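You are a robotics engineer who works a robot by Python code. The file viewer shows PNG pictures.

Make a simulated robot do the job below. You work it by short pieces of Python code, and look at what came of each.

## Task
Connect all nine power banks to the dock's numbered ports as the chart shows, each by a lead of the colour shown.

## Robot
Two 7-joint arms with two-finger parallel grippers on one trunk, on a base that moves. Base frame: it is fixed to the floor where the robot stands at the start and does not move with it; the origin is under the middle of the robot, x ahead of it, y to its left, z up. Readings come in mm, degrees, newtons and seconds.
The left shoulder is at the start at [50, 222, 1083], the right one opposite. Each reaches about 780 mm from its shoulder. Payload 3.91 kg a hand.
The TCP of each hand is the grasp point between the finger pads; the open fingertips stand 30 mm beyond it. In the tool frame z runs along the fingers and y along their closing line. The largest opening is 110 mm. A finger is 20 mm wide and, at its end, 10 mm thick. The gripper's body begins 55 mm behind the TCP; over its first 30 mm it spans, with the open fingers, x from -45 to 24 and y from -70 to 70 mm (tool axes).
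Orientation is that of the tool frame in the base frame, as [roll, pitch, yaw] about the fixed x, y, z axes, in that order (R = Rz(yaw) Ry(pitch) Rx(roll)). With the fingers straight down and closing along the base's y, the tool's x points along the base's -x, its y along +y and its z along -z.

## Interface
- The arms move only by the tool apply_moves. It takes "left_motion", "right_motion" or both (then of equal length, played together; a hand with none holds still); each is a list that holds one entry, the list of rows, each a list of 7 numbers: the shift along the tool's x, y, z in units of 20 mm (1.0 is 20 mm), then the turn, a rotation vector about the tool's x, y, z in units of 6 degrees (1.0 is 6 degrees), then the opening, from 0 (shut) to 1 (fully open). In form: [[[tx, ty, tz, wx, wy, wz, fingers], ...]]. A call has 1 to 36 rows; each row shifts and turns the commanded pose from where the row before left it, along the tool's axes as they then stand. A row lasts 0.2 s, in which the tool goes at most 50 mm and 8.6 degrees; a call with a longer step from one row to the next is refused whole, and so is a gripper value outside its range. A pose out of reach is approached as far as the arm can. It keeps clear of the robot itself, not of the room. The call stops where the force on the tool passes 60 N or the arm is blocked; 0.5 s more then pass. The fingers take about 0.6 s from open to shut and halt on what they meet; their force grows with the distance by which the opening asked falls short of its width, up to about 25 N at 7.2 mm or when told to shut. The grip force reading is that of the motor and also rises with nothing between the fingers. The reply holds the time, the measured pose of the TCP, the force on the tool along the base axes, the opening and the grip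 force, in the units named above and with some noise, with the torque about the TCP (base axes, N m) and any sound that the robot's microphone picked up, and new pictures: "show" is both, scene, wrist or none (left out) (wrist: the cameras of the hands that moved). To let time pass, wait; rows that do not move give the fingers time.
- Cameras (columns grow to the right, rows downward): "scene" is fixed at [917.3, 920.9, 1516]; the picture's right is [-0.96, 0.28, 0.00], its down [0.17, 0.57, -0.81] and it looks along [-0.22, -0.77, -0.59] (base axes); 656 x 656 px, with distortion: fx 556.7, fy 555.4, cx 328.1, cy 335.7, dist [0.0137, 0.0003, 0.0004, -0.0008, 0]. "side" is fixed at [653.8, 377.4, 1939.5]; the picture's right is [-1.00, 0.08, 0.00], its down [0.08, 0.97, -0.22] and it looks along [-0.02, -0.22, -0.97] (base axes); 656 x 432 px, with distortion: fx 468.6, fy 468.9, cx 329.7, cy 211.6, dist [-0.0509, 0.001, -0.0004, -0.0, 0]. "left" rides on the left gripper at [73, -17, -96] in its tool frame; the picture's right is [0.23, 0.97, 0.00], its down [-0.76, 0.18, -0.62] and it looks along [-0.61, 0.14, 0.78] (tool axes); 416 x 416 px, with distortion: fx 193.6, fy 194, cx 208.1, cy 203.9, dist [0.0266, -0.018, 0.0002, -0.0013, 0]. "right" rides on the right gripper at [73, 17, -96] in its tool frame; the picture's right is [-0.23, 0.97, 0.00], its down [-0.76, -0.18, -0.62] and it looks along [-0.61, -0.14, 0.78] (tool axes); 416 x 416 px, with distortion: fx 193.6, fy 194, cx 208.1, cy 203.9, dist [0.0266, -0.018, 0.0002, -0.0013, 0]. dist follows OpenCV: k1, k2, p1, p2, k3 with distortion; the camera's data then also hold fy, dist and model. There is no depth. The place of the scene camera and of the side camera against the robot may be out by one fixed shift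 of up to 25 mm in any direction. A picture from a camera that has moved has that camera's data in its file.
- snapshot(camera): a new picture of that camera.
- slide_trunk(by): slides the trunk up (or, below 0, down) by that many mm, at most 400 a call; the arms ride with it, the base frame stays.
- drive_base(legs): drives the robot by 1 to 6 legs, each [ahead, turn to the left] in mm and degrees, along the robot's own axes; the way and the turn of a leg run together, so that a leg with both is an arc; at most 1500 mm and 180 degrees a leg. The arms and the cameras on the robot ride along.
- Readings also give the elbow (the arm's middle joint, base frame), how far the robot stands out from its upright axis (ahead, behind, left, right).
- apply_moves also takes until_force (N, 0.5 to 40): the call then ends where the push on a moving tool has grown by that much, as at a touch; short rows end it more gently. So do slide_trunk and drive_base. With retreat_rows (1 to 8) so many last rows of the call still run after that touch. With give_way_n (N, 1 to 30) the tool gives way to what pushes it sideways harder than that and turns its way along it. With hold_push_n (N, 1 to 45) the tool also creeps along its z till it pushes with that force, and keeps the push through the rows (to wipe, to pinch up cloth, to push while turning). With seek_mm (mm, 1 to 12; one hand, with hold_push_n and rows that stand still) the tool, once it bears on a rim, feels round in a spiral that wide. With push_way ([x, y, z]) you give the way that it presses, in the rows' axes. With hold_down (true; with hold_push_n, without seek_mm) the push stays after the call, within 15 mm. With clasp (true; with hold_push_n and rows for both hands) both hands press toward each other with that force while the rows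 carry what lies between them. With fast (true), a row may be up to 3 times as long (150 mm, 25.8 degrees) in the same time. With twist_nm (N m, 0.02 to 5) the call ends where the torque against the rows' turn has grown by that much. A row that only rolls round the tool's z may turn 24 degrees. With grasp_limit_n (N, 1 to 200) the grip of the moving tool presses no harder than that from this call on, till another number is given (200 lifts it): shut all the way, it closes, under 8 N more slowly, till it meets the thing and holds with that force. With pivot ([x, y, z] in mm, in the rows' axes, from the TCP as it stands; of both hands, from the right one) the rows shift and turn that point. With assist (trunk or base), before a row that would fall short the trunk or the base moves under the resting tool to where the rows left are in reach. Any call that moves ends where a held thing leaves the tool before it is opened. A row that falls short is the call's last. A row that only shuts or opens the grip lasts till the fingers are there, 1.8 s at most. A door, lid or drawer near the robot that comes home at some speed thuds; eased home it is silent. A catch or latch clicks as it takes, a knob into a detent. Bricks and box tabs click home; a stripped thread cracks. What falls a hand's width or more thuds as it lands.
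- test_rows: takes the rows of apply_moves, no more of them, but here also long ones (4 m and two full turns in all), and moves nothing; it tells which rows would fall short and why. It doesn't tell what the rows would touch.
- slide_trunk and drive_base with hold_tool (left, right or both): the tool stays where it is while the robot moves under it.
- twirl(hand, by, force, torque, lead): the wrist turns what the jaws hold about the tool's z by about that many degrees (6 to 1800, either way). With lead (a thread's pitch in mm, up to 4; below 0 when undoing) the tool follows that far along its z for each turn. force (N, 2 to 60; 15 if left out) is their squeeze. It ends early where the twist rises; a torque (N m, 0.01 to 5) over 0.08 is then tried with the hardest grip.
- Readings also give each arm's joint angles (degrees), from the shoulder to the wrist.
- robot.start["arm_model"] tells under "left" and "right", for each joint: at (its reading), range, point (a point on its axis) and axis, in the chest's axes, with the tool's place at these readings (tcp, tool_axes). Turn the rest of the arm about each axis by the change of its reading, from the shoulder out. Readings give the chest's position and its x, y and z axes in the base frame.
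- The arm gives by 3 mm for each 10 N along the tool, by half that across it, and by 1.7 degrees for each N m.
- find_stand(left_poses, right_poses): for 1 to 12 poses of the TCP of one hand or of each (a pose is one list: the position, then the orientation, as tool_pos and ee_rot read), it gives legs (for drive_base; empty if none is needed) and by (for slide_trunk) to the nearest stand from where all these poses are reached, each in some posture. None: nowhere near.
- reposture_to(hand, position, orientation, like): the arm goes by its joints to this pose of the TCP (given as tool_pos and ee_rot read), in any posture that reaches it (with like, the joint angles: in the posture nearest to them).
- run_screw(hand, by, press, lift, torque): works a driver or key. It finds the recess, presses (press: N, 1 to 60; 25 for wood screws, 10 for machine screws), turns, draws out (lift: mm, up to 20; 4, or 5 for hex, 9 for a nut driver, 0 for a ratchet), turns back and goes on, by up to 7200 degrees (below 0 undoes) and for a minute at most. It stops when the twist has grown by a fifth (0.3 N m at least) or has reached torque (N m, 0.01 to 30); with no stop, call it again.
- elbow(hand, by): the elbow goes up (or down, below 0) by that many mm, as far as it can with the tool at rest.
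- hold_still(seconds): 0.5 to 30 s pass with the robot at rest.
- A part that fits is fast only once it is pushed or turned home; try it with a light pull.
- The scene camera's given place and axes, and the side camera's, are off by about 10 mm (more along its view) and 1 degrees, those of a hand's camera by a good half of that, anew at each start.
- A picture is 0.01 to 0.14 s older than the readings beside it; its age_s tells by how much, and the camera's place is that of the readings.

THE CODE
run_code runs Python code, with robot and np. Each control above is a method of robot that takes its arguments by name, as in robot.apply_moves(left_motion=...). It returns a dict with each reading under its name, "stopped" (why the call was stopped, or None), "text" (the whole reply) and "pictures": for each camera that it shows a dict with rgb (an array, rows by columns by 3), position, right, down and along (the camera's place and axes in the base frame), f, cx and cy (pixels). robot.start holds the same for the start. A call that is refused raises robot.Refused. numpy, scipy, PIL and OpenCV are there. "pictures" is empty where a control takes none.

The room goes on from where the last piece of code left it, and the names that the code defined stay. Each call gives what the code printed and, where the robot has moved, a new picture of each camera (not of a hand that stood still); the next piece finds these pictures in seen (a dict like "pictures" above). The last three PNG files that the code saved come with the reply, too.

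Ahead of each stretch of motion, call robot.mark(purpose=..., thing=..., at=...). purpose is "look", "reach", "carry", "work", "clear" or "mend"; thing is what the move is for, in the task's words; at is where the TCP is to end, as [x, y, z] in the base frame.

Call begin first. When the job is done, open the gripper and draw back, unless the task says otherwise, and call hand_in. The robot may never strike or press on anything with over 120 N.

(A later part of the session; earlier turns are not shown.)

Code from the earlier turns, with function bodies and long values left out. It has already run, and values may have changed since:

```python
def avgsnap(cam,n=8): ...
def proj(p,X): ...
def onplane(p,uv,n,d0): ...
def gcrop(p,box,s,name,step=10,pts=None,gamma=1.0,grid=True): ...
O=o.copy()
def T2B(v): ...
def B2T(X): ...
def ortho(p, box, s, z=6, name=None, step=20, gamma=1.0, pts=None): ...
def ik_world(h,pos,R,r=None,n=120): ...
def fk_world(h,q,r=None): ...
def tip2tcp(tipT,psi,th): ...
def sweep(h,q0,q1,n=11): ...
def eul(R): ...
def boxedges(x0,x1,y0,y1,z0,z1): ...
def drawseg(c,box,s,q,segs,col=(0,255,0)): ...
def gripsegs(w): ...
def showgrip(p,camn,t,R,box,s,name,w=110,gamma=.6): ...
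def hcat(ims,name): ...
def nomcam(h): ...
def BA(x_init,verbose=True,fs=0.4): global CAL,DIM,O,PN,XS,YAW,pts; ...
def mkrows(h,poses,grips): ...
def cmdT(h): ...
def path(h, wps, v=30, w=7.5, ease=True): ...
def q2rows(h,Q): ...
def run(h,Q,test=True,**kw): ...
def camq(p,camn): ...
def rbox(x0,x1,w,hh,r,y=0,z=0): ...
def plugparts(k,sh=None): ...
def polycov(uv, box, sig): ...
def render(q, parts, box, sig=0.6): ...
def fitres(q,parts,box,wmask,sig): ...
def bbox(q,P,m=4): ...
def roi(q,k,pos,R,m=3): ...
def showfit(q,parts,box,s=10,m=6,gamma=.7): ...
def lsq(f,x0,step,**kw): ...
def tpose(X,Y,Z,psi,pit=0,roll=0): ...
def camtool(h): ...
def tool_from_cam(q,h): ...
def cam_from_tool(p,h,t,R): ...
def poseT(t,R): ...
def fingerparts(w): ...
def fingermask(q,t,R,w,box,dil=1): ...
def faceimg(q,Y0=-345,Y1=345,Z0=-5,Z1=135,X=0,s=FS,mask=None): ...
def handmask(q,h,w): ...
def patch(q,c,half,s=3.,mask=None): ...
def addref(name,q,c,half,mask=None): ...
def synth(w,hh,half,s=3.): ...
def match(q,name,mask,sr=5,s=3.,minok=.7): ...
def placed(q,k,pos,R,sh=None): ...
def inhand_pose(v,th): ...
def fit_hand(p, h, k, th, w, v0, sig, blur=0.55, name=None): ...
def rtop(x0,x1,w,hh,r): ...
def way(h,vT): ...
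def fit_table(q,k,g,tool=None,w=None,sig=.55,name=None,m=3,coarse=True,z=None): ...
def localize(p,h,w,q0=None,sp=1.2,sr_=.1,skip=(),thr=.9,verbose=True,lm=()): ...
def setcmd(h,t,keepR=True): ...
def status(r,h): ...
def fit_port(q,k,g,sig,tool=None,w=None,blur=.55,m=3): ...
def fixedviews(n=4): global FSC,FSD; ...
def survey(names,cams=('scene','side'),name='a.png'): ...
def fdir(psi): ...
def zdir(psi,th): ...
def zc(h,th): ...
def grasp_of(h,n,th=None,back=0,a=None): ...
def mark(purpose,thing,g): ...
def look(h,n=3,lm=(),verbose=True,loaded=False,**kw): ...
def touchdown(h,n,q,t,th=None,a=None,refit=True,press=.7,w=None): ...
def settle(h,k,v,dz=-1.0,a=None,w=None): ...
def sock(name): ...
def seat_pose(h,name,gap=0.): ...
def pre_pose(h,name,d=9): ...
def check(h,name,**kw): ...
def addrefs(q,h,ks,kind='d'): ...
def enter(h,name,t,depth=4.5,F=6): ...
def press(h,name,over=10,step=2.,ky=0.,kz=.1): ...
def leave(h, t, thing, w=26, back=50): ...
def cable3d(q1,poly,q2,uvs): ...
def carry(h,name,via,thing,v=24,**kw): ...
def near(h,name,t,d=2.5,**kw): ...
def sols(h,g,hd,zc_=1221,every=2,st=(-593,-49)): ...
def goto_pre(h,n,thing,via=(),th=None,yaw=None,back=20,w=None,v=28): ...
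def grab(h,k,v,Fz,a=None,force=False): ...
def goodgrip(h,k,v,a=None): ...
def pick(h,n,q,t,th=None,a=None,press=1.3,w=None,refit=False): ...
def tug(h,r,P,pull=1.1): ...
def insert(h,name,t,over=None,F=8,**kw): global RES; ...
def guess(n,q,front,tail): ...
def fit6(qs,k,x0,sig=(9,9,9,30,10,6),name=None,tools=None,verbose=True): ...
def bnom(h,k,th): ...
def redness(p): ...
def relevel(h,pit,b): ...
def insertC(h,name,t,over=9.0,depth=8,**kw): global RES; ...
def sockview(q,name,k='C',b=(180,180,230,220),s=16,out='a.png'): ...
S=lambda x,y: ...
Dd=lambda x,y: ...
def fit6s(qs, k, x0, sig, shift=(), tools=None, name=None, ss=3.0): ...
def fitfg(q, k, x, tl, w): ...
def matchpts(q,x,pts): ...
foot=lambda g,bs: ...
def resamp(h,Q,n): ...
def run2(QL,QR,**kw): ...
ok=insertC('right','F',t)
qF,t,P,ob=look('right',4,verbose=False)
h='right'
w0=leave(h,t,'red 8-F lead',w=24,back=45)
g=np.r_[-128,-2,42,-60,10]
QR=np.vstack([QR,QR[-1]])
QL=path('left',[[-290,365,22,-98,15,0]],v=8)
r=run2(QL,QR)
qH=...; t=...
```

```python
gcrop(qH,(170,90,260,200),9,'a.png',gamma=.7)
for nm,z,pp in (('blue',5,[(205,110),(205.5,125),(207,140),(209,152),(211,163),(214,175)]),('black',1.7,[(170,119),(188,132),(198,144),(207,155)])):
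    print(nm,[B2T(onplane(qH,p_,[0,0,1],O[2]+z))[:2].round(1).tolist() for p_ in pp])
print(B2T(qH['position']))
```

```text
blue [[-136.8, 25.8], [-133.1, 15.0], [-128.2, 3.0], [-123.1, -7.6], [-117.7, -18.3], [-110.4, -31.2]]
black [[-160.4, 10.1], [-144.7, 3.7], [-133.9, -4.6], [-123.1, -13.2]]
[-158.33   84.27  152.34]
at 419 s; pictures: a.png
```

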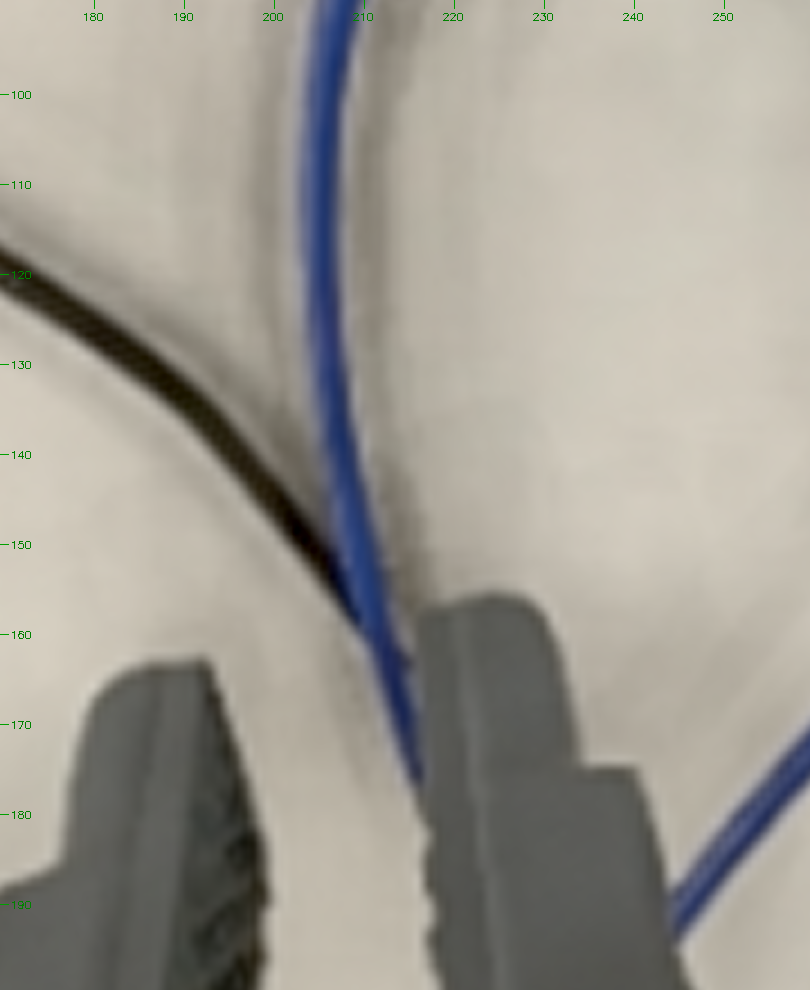

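```python
h='right'; g=np.r_[-124.7,-5,4.2,-64,3]
mark('reach','blue 7-J lead, to draw its small plug out',g)
r=run(h,path(h,[np.r_[g+[0,0,7,0,0],10]],v=14),show='none')
q,t,P,ob=look(h,2); print([B2T(onplane(q,p_,[0,0,1],O[2]+5))[:2].round(1).tolist() for p_ in [(205,160)]])
c0=gcrop(q,(170,120,250,220),7,None,gamma=.7,pts=[proj(q,T2B(np.array([-124.5,-4.5,5])))]); 
d=np.r_[(g[:2]-P[:2]),0]; print(d)
c=cmdT(h); Q=[np.r_[c[:3]+d+[0,0,-dz],c[3:],10] for dz in (2.5,4.5,6,7,8,9,10)]
r=run(h,Q,until_force=1.8,show='none')
q,t,P,ob=look(h,3); c1=gcrop(q,(170,120,250,220),7,None,gamma=.7); hcat([c0,c1],'a.png'); print(r['text'])
```

```text
t=420.0 right cmd [-124.7   -5.    11.2  -64.     3. ] meas-cmd [-1.9  1.1 -0.1] [-0.   0.1  0.3] F [ 0.8  0.3 -0.1] w 10.7 gf 0.0 q [73, 6, -104, 66, 78, -71, 136] stop: None
 loc t2(0.92 -0.1 0.1) t3(0.92 0.1 -0.1) | shift [1.77 0.19 0.67] [-0.01  0.03  0.01]
  tool [-124.26   -4.34   11.55  -63.68    3.12   -0.1 ] cmd [-124.7   -5.    11.2  -64.     3. ]
[[-127.3, 1.1]]
[-0.44 -0.66  0.  ]
t=421.5 right cmd [-126.68   -5.2     4.77  -63.77    3.2 ] meas-cmd [0. 0. 0.] [0. 0. 0.] F [0.4 0.7 0.2] w 10.7 gf 0.1 q [72, 6, -104, 66, 77, -71, 136] stop: stopped in row 5 (right hand): the force on the tool changed by as much as was asked; the commanded pose now lies on the row's line, as far along as the tool got
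  > stopped in row 5 (right hand): the force on the tool changed by as much as was asked; the commanded pose now lies on the row's line, as far along as the tool got
 loc t3(0.92 0.1 0.0) | shift [1.33 0.25 1.52] [-0.02  0.03  0.01]
  tool [-125.64   -4.98    6.61  -63.71    3.26   -0.11] cmd [-126.68   -5.2     4.77  -63.77    3.2 ]
time: 421.5
left_tool_pos: [748.9, 584.1, 851.4]
left_ee_rot: [-179.5, 14.6, 55.1]
left_force: [-0.1, -0.1, 0.4]
left_wrist_torque: [-0.03, -0.02, 0.0]
left_grip_width: 2.6
left_grip_force: 25.6
left_joint angles: [46.6, 73.7, -74.4, 93.9, 92.0, -64.7, -90.9]
left_elbow: [569.1, 777.7, 1160.5]
right_tool_pos: [723.5, 176.1, 832.7]
right_ee_rot: [-179.9, 3.2, 88.9]
right_force: [0.7, 0.4, 0.2]
right_wrist_torque: [0.03, 0.0, 0.0]
right_grip_width: 10.7
right_grip_force: 0.1
right_joint angles: [72.1, 6.4, -104.0, 65.8, 77.2, -71.0, 136.1]
right_elbow: [519.7, 12.3, 1132.6]
right joints allow a turn about the tool's z of: [40.0, -310.0]
trunk travel left (down, up): [-470.0, 13.0]
robot x, y, heading: [282.2, 345.6, -19.4]
stands out: [531.0, 293.0, 562.0, 305.0]
chest position: [283.3, 346.7, 1228.3]
chest axes: [[0.9436, -0.3312, 0.0001], [0.3312, 0.9436, 0.0], [-0.0001, 0.0, 1.0]]
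stops so far: 2
stopped in row 5 (right hand): the force on the tool changed by as much as was asked; the commanded pose now lies on the row's line, as far along as the tool got
at 421 s; pictures: scene, right, side, a.png
```

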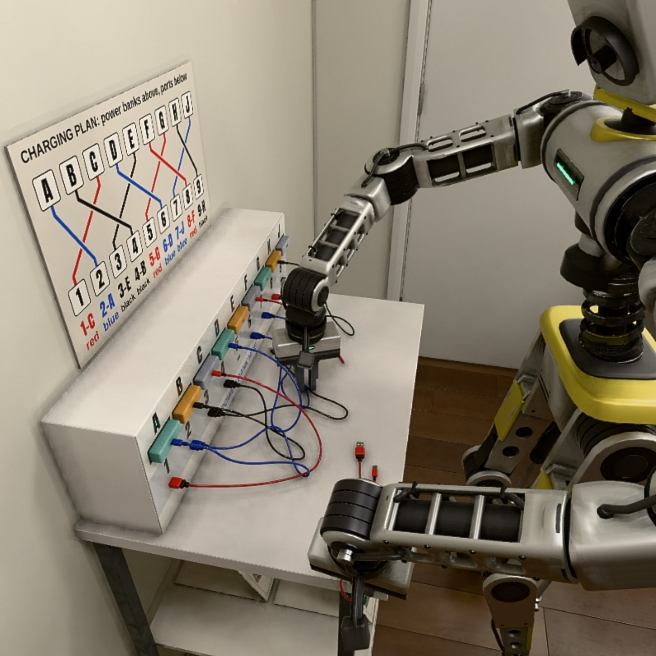

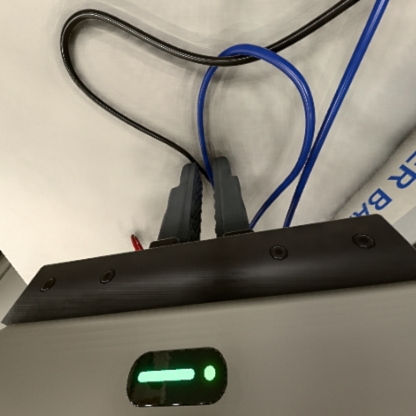

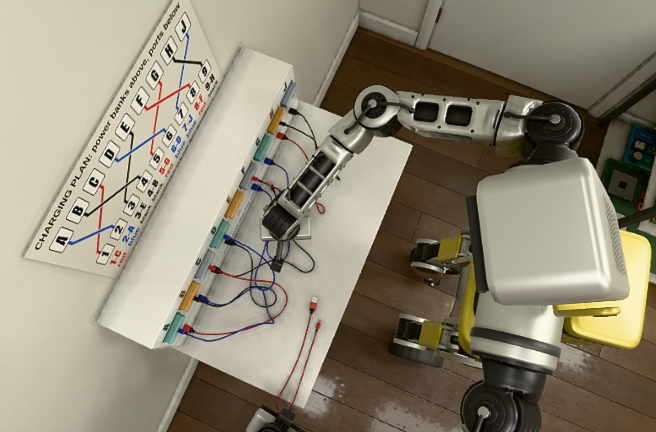

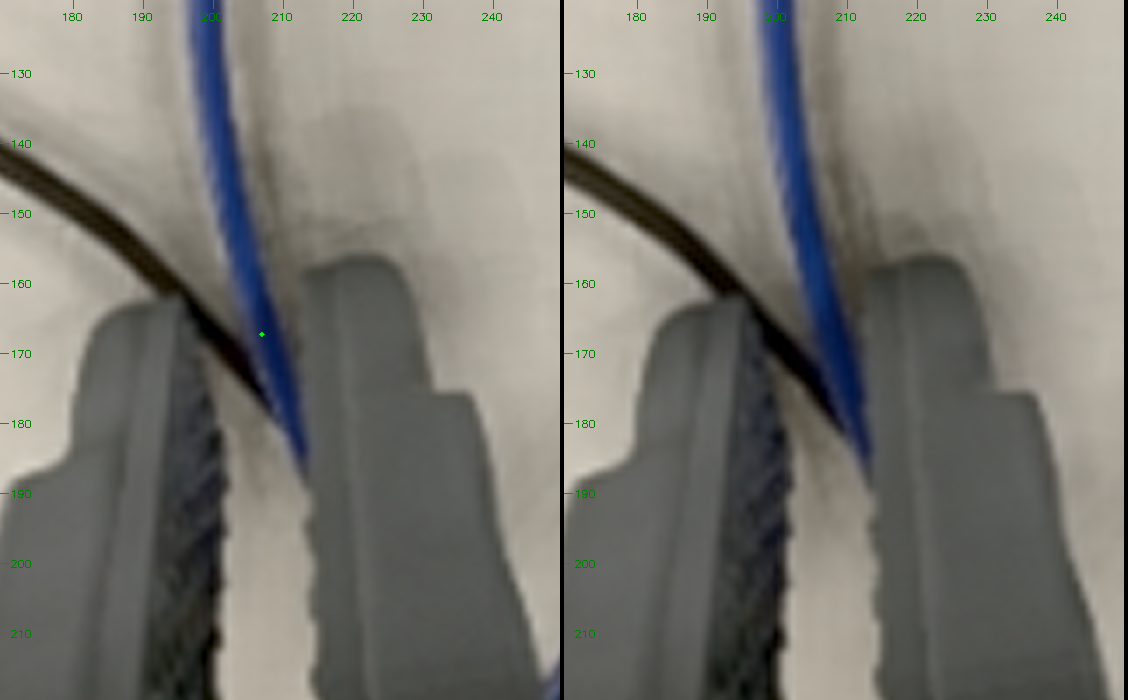

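```python
h='right'; c=cmdT(h); g=c+[0.3,0,-1.0,0,0]
r=run(h,[np.r_[g,10]]*3,show='none'); Fz=r['right_mean force'][2]; print(r['right_mean force'])
if Fz<0.6:
    g=g+[0,0,-1.0,0,0]; r=run(h,[np.r_[g,10]]*3,show='none'); Fz=r['right_mean force'][2]; print(r['right_mean force'])
g=g+[0,0,np.clip((Fz-1.0)/2.5,0,1.5),0,0]
r=run(h,[np.r_[g,0]],show='none')
q,t,P,ob=look(h,3); gcrop(q,(170,120,250,220),7,'a.png',gamma=.6)
```

```text
t=422.1 right cmd [-126.38   -5.2     3.77  -63.77    3.2 ] meas-cmd [0.3 0.1 0.6] [0.  0.1 0.1] F [-0.8 -0.6  2.3] w 10.8 gf 0.1 q [72, 6, -104, 66, 77, -71, 136] stop: None
[-0.96, -0.2, 2.33]
t=422.7 right cmd [-126.38   -5.2     4.31  -63.77    3.2 ] meas-cmd [0.2 0.  0.2] [ 0.   0.2 -0.3] F [ 0.2 -0.8  2.9] w 2.6 gf 24.5 q [72, 6, -104, 66, 77, -71, 136] stop: None
 loc t3(0.92 0.0 0.0) | shift [1.15 0.62 1.07] [-0.01  0.03  0.01]
  tool [-124.9    -5.24    6.06  -64.15    3.14   -0.18] cmd [-126.38   -5.2     4.31  -63.77    3.2 ]
at 423 s; pictures: scene, right, side, a.png
```

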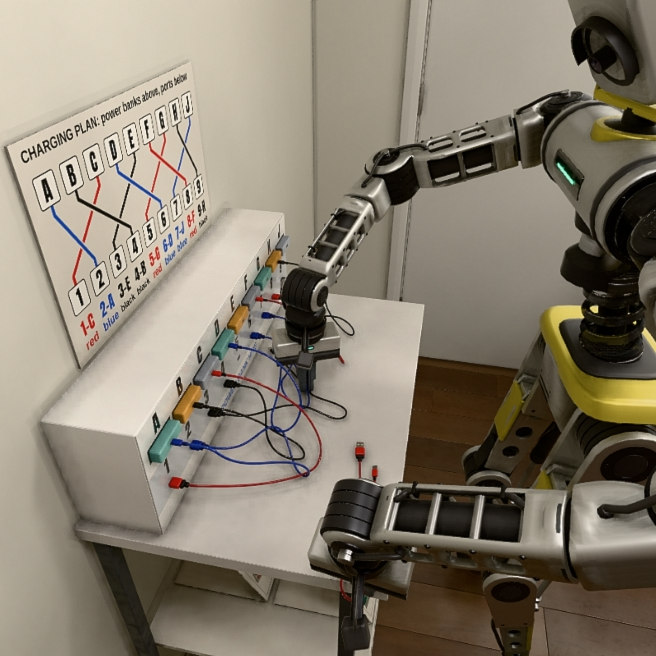

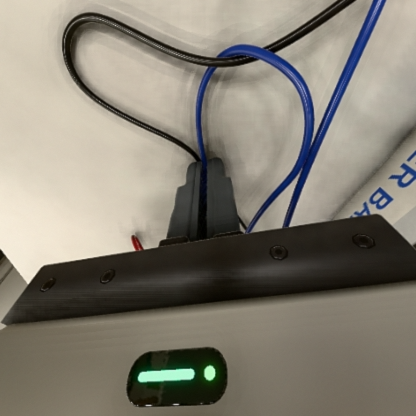

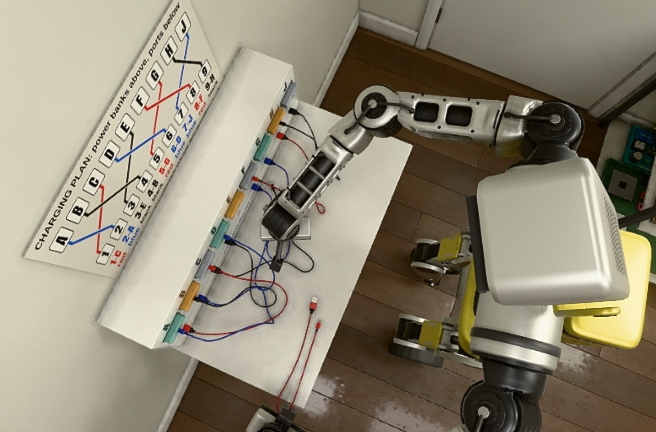

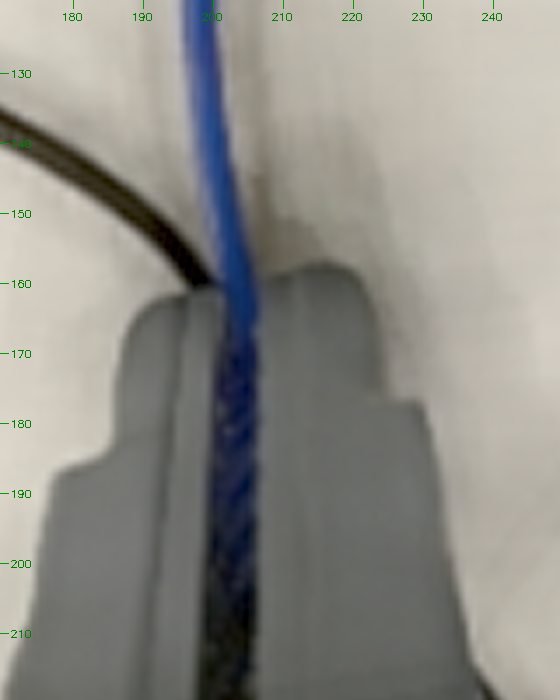

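```python
h='right'; e=np.r_[-250,22,9,-30,7]
mark('work','blue 7-J lead, drawing its small plug out',e)
r=run(h,path(h,[[-129,-3,14,-64,5,0],[-175,14,15,-56,7,0],[-220,24,14,-42,7,0],np.r_[e,0]],v=12,w=5),until_force=4)
fixedviews(4); ortho(FSD,(-320,0,-200,200),3.2,z=4,name='a.png',step=20,gamma=.8)
gcrop(FSC,(235,310,415,470),6,'b.png',gamma=.75)
```

```text
t=428.2 right cmd [-226.74   24.79   14.75  -38.7     6.9 ] meas-cmd [0. 0. 0.] [0. 0. 0.] F [1.4 0.7 0.4] w 2.6 gf 25.4 q [74, 4, -110, 87, 68, -74, 138] stop: stopped in row 12 (right hand): the force on the tool changed by as much as was asked; the commanded pose now lies on the row's line, as far along as the tool got
  > stopped in row 12 (right hand): the force on the tool changed by as much as was asked; the commanded pose now lies on the row's line, as far along as the tool got
at 428 s; pictures: scene, right, side, a.png, b.png
```

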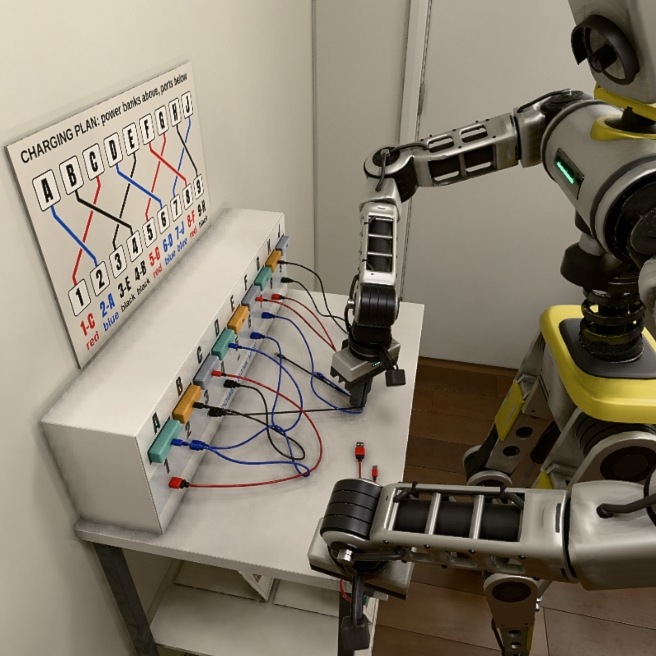

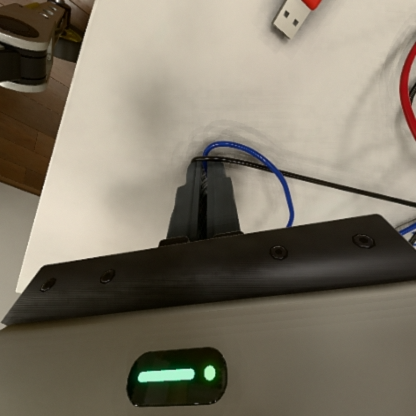

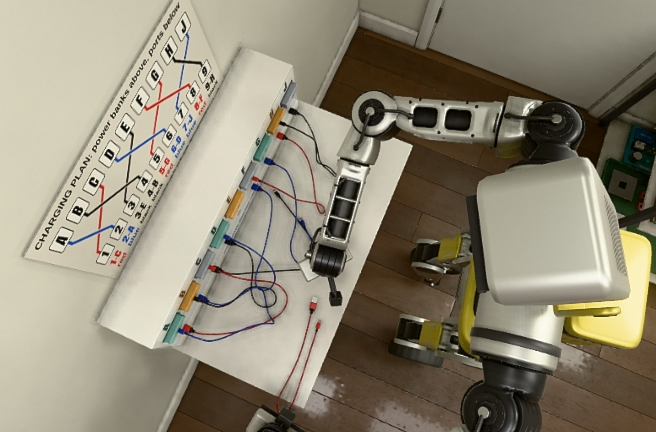

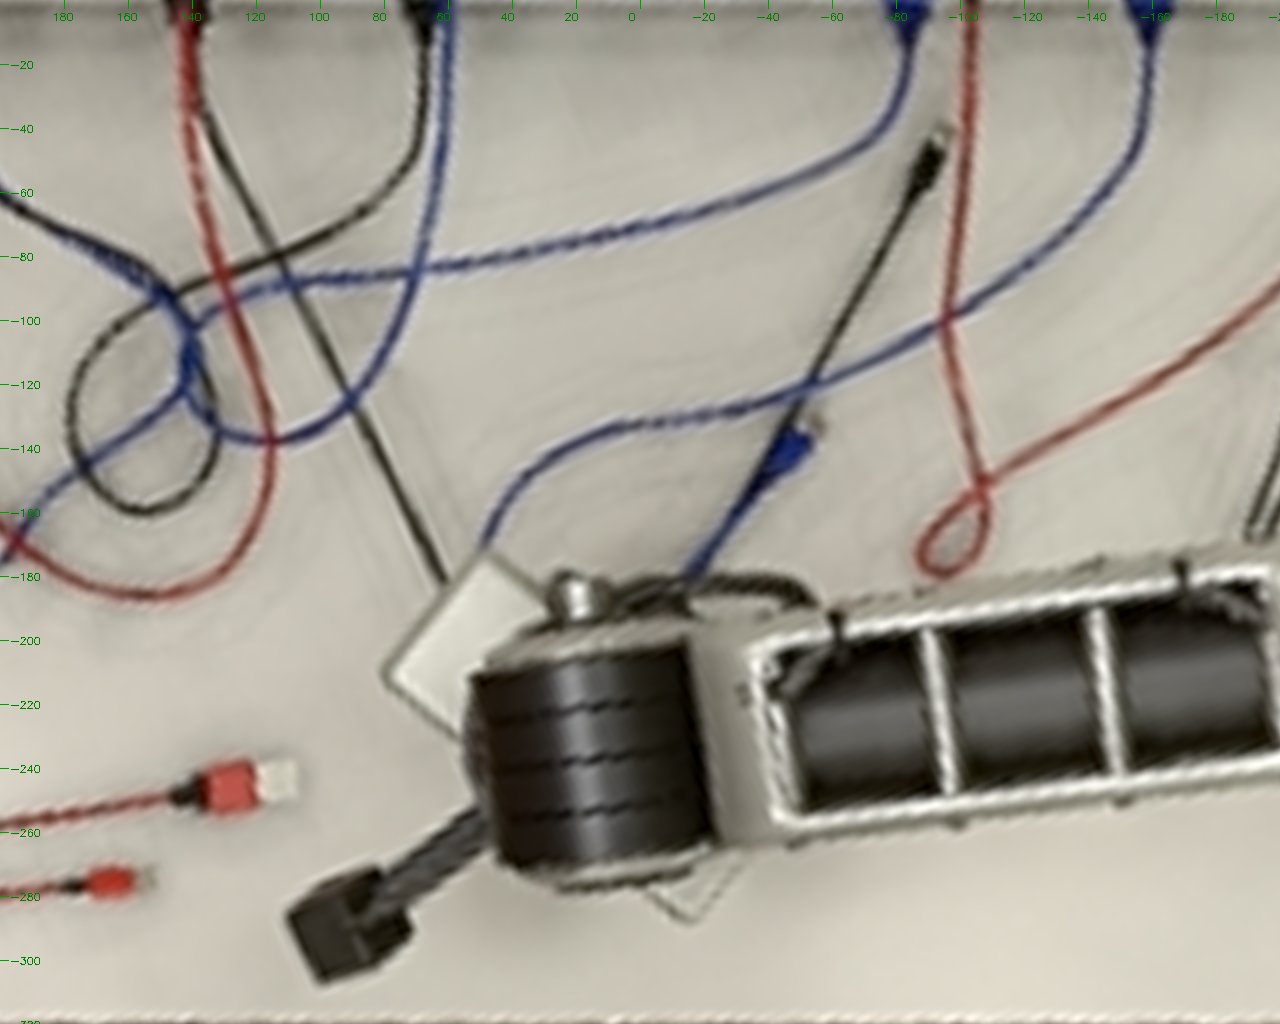

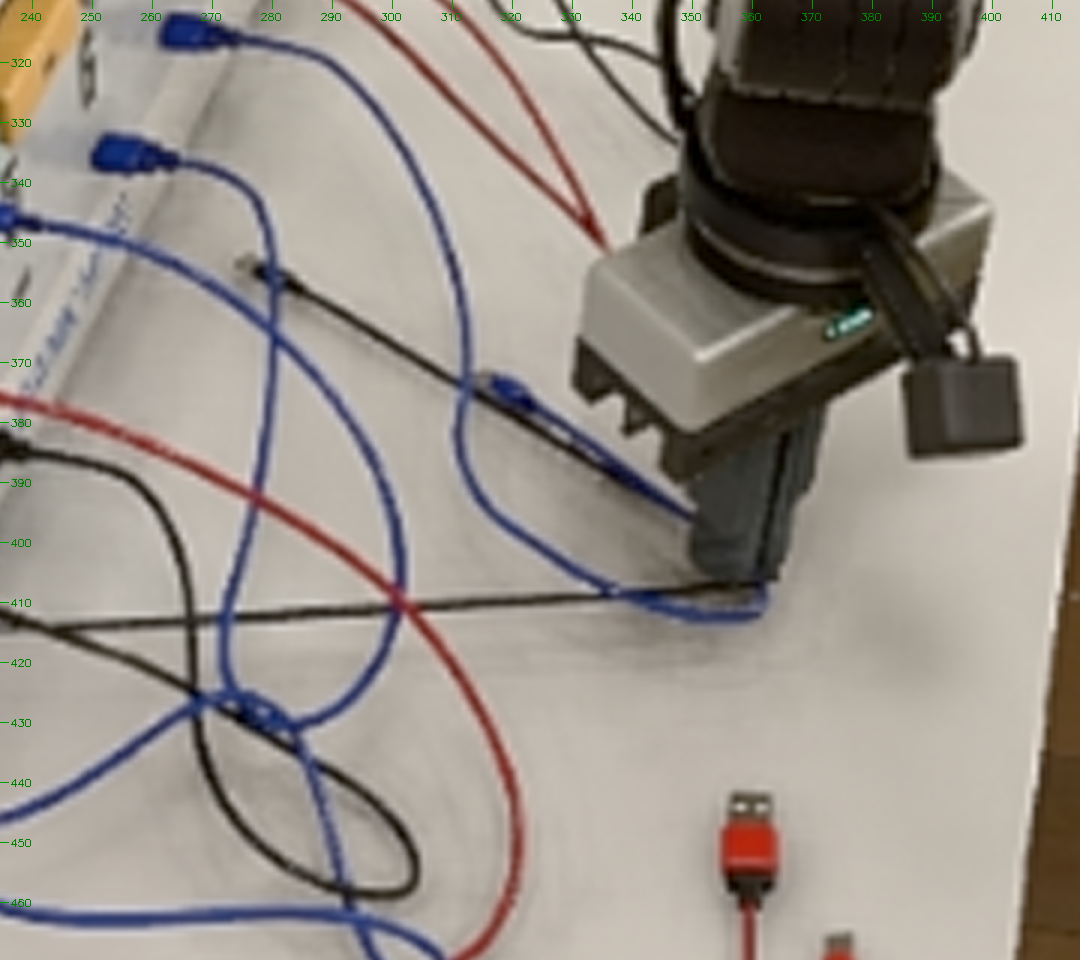

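```python
h='right'; e=np.r_[-236,54,10,-63,7]
mark('work','blue 7-J lead, drawing its small plug out',e)
r=run(h,path(h,[[-228,38,14,-48,7,0],np.r_[e,0]],v=8,w=4),until_force=4)
fixedviews(4); ortho(FSD,(-320,0,-200,200),3.2,z=4,name='a.png',step=20,gamma=.8)
gcrop(FSC,(235,310,415,470),6,'b.png',gamma=.75)
```

```text
t=430.2 right cmd [-236.   54.   10.  -63.    7.] meas-cmd [0.3 0.5 0.7] [-0.2 -0.3 -0.1] F [ 0.9 -0.7  0. ] w 2.6 gf 24.8 q [70, -3, -106, 78, 70, -78, 158] stop: None
at 430 s; pictures: scene, right, side, a.png, b.png
```

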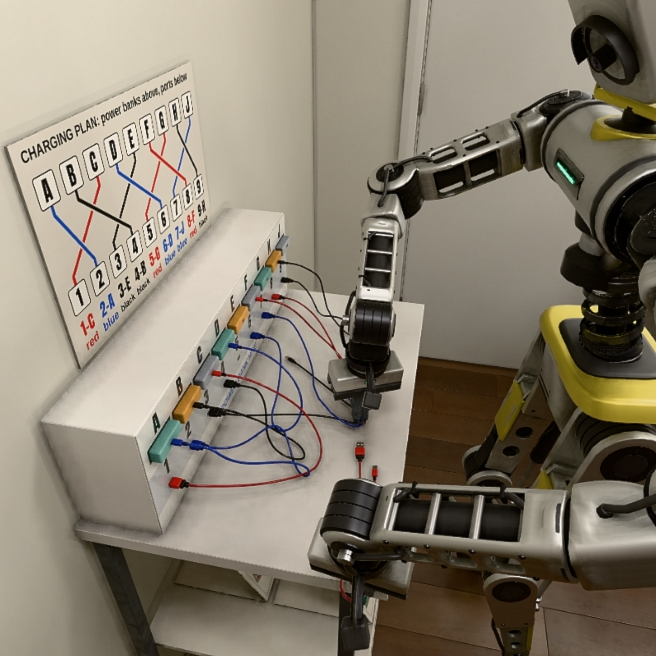

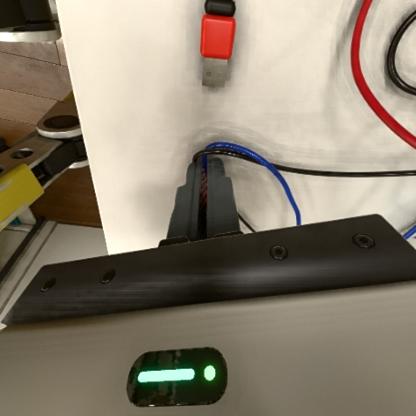

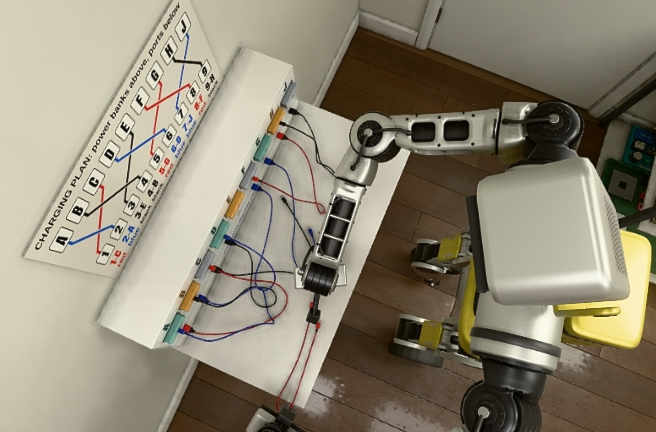

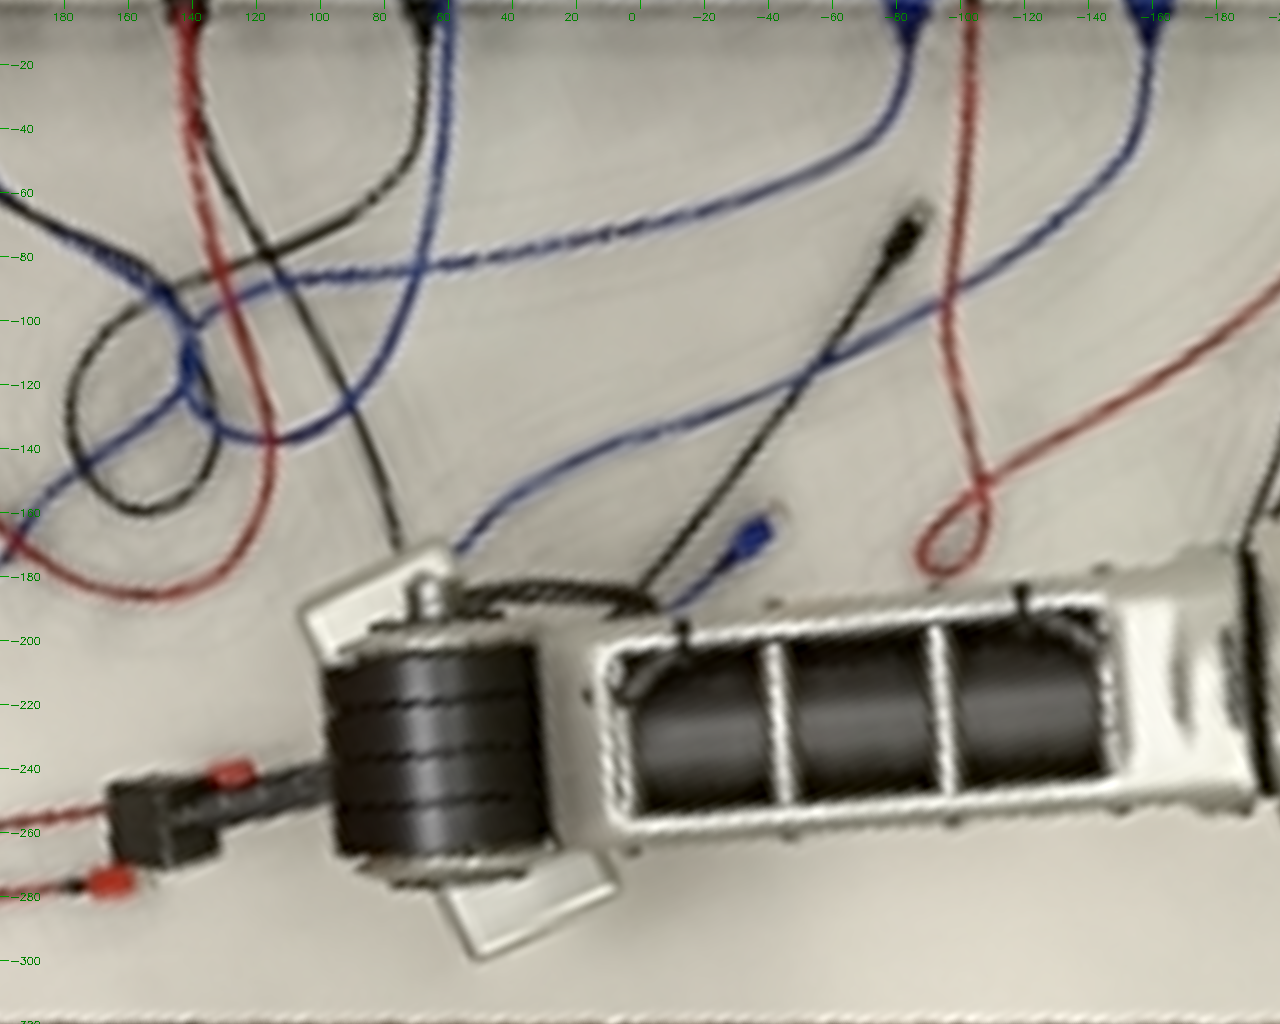

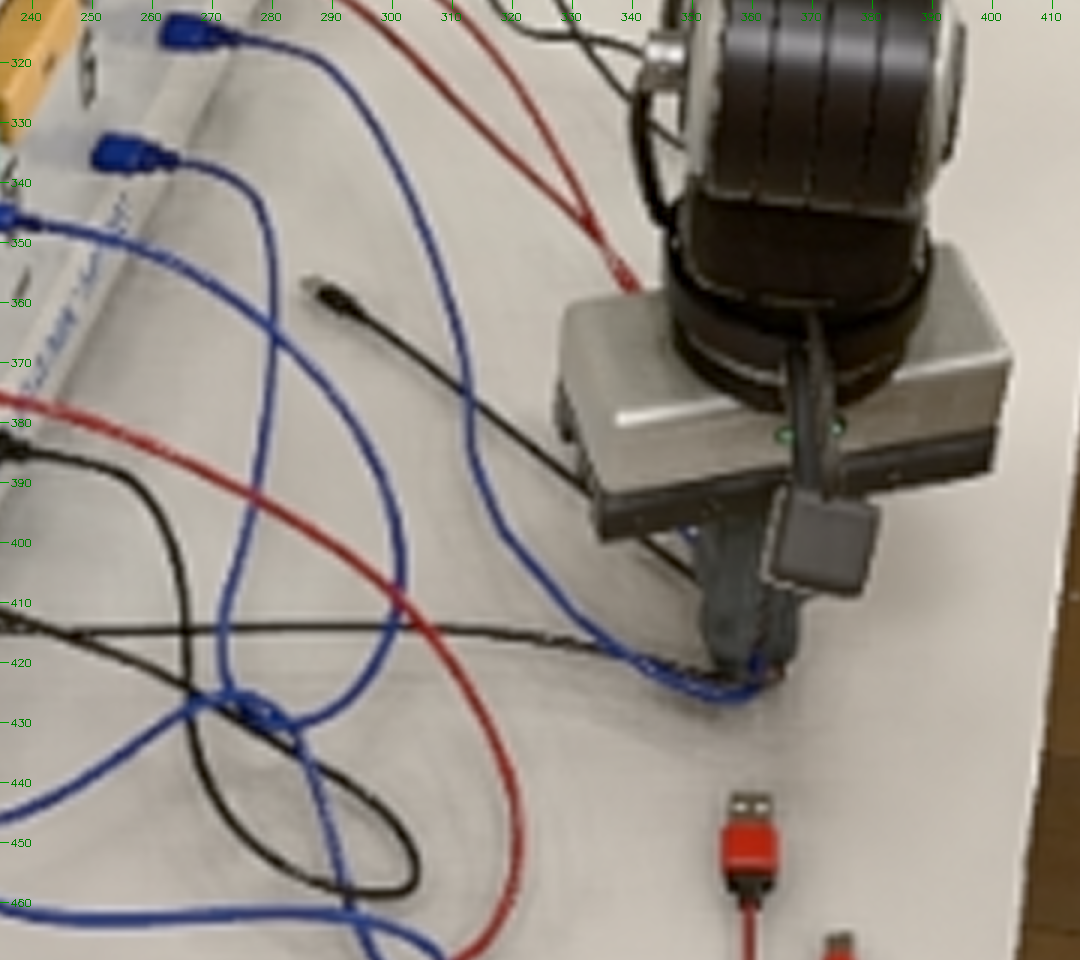

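```python
h='right'; e=np.r_[-235,54,7,-71,7]
mark('work','blue 7-J lead, drawing its small plug out',e)
r=run(h,path(h,[np.r_[e,0]],v=8,w=4),show='none')
mark('clear','blue 7-J lead',e)
r=run(h,[np.r_[e,10]])
fixedviews(4); ortho(FSD,(-320,0,-200,200),3.2,z=4,name='a.png',step=20,gamma=.8)
p=avgsnap(h,3); gcrop(p,(160,110,310,240),6,'b.png',gamma=.6)
```

```text
t=431.4 right cmd [-235.   54.    7.  -71.    7.] meas-cmd [1.  1.2 1.3] [-0.1 -0.1 -0.2] F [ 0.1  1.1 -0.6] w 2.6 gf 24.7 q [69, -3, -105, 76, 70, -79, 165] stop: None
t=432.1 right cmd [-235.   54.    7.  -71.    7.] meas-cmd [1.  1.1 1.1] [-0.1 -0.1 -0.2] F [-0.3 -0.   0.2] w 9.6 gf 0.0 q [69, -3, -105, 76, 70, -79, 165] stop: None
at 433 s; pictures: scene, right, side, a.png, b.png
```

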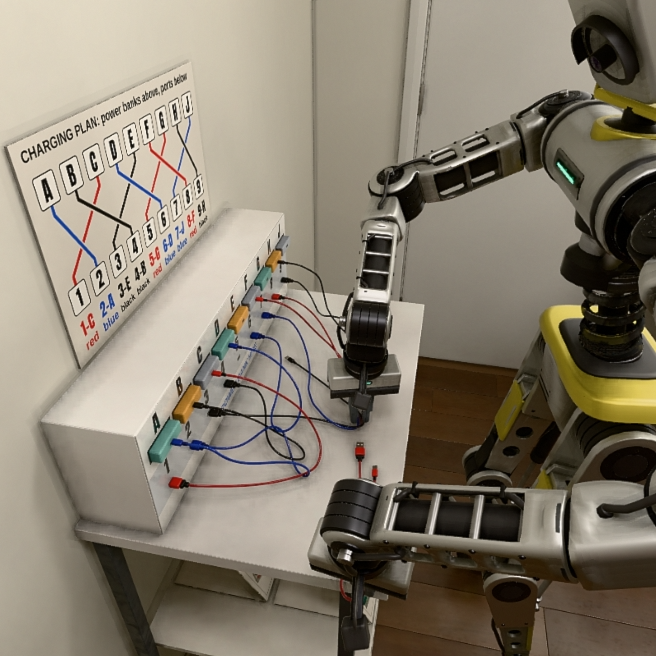

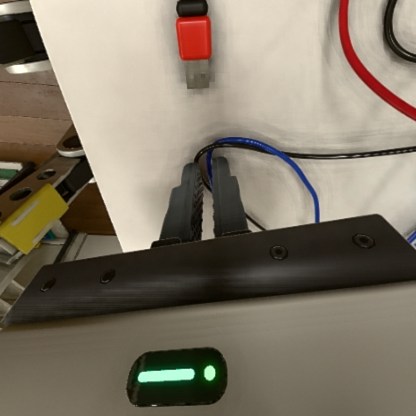

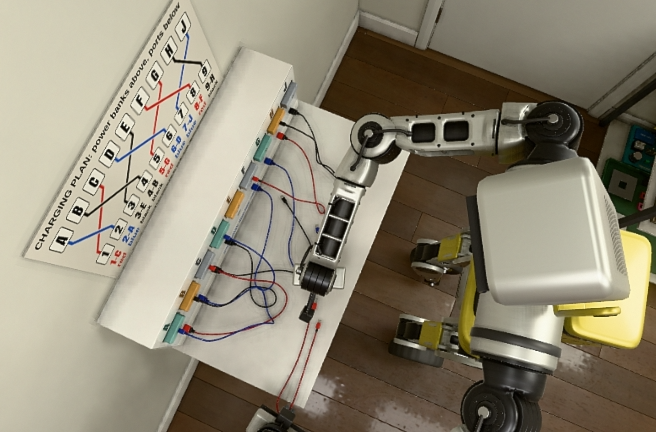

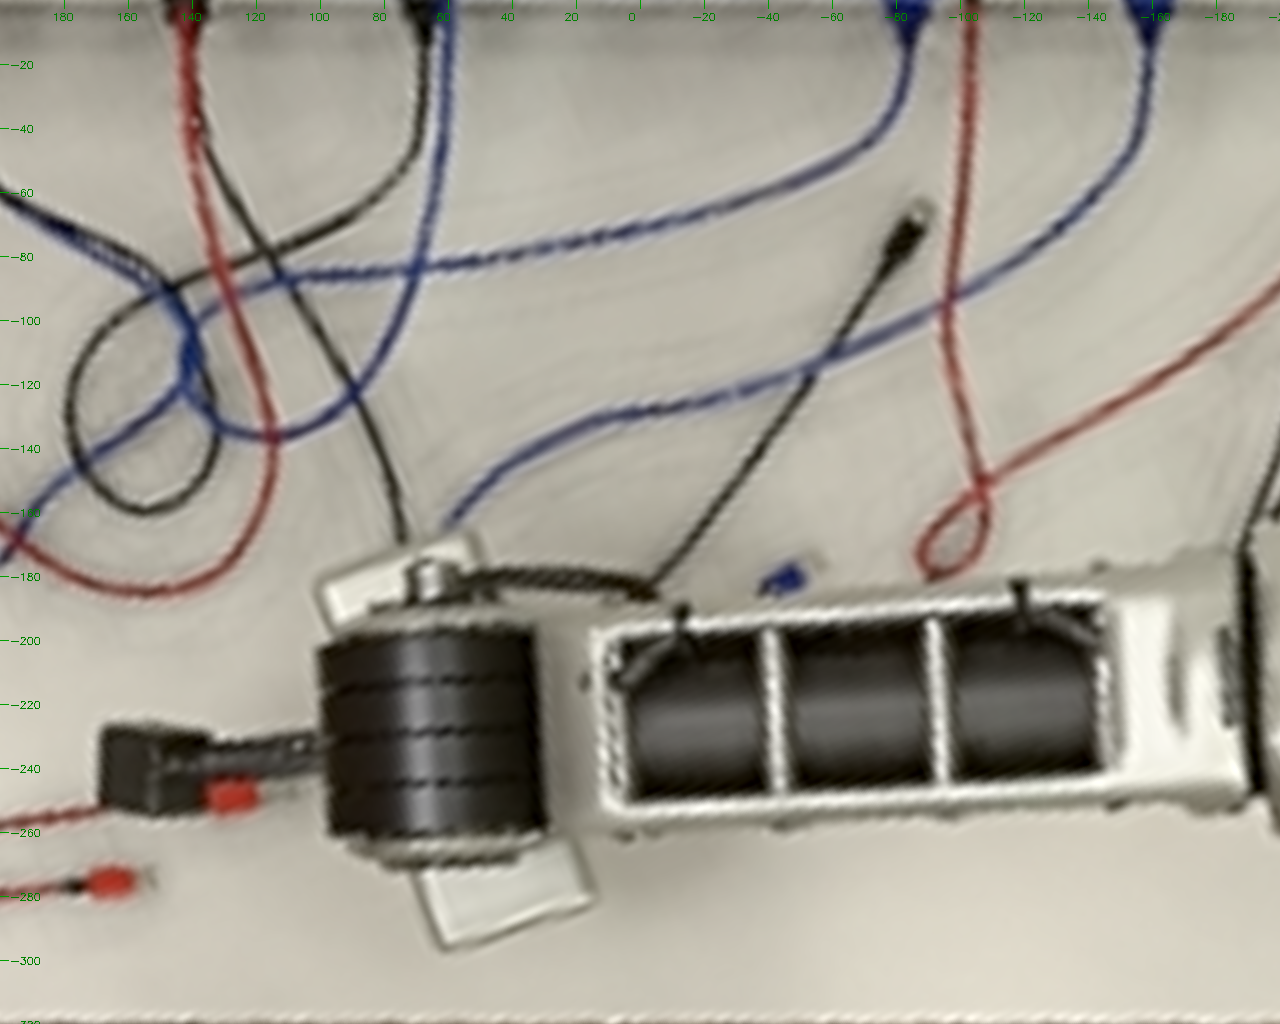

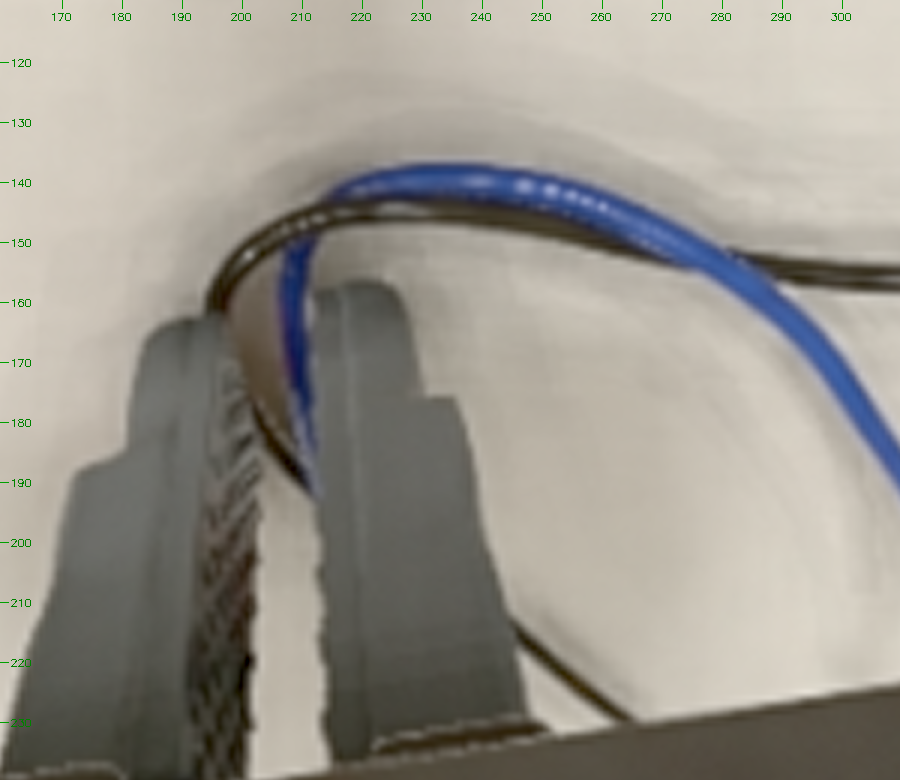

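```python
h='right'; g=np.r_[-190,-28,34,-63,7]
mark('reach','small plug of the blue 7-J lead',g)
Q=path(h,[[-236,55,24,-70,7,17],[-222,25,40,-66,7,19],np.r_[g,19]],v=18); r=run(h,np.vstack([Q,Q[-1]]))
q,t,P,ob=look(h,3); gcrop(q,(120,60,320,250),5,'b.png',gamma=.7)
fixedviews(4); ortho(FSD,(-320,0,-200,200),3.2,z=4,name='a.png',step=20,gamma=.8)
```

```text
t=435.0 right cmd [-190.  -28.   34.  -63.    7.] meas-cmd [ 0.8 -1.1  0.8] [ 0.  -0.1 -0.4] F [ 0.9  0.7 -0.2] w 18.5 gf 0.0 q [75, 13, -106, 89, 72, -78, 153] stop: None
 loc t4(0.95 0.0 -0.0) | shift [0.6  1.01 0.39] [ 0.01  0.04 -0.01]
  tool [-189.79  -27.38   34.47  -63.35    7.02    0.1 ] cmd [-190.  -28.   34.  -63.    7.]
at 435 s; pictures: scene, right, side, b.png, a.png
```

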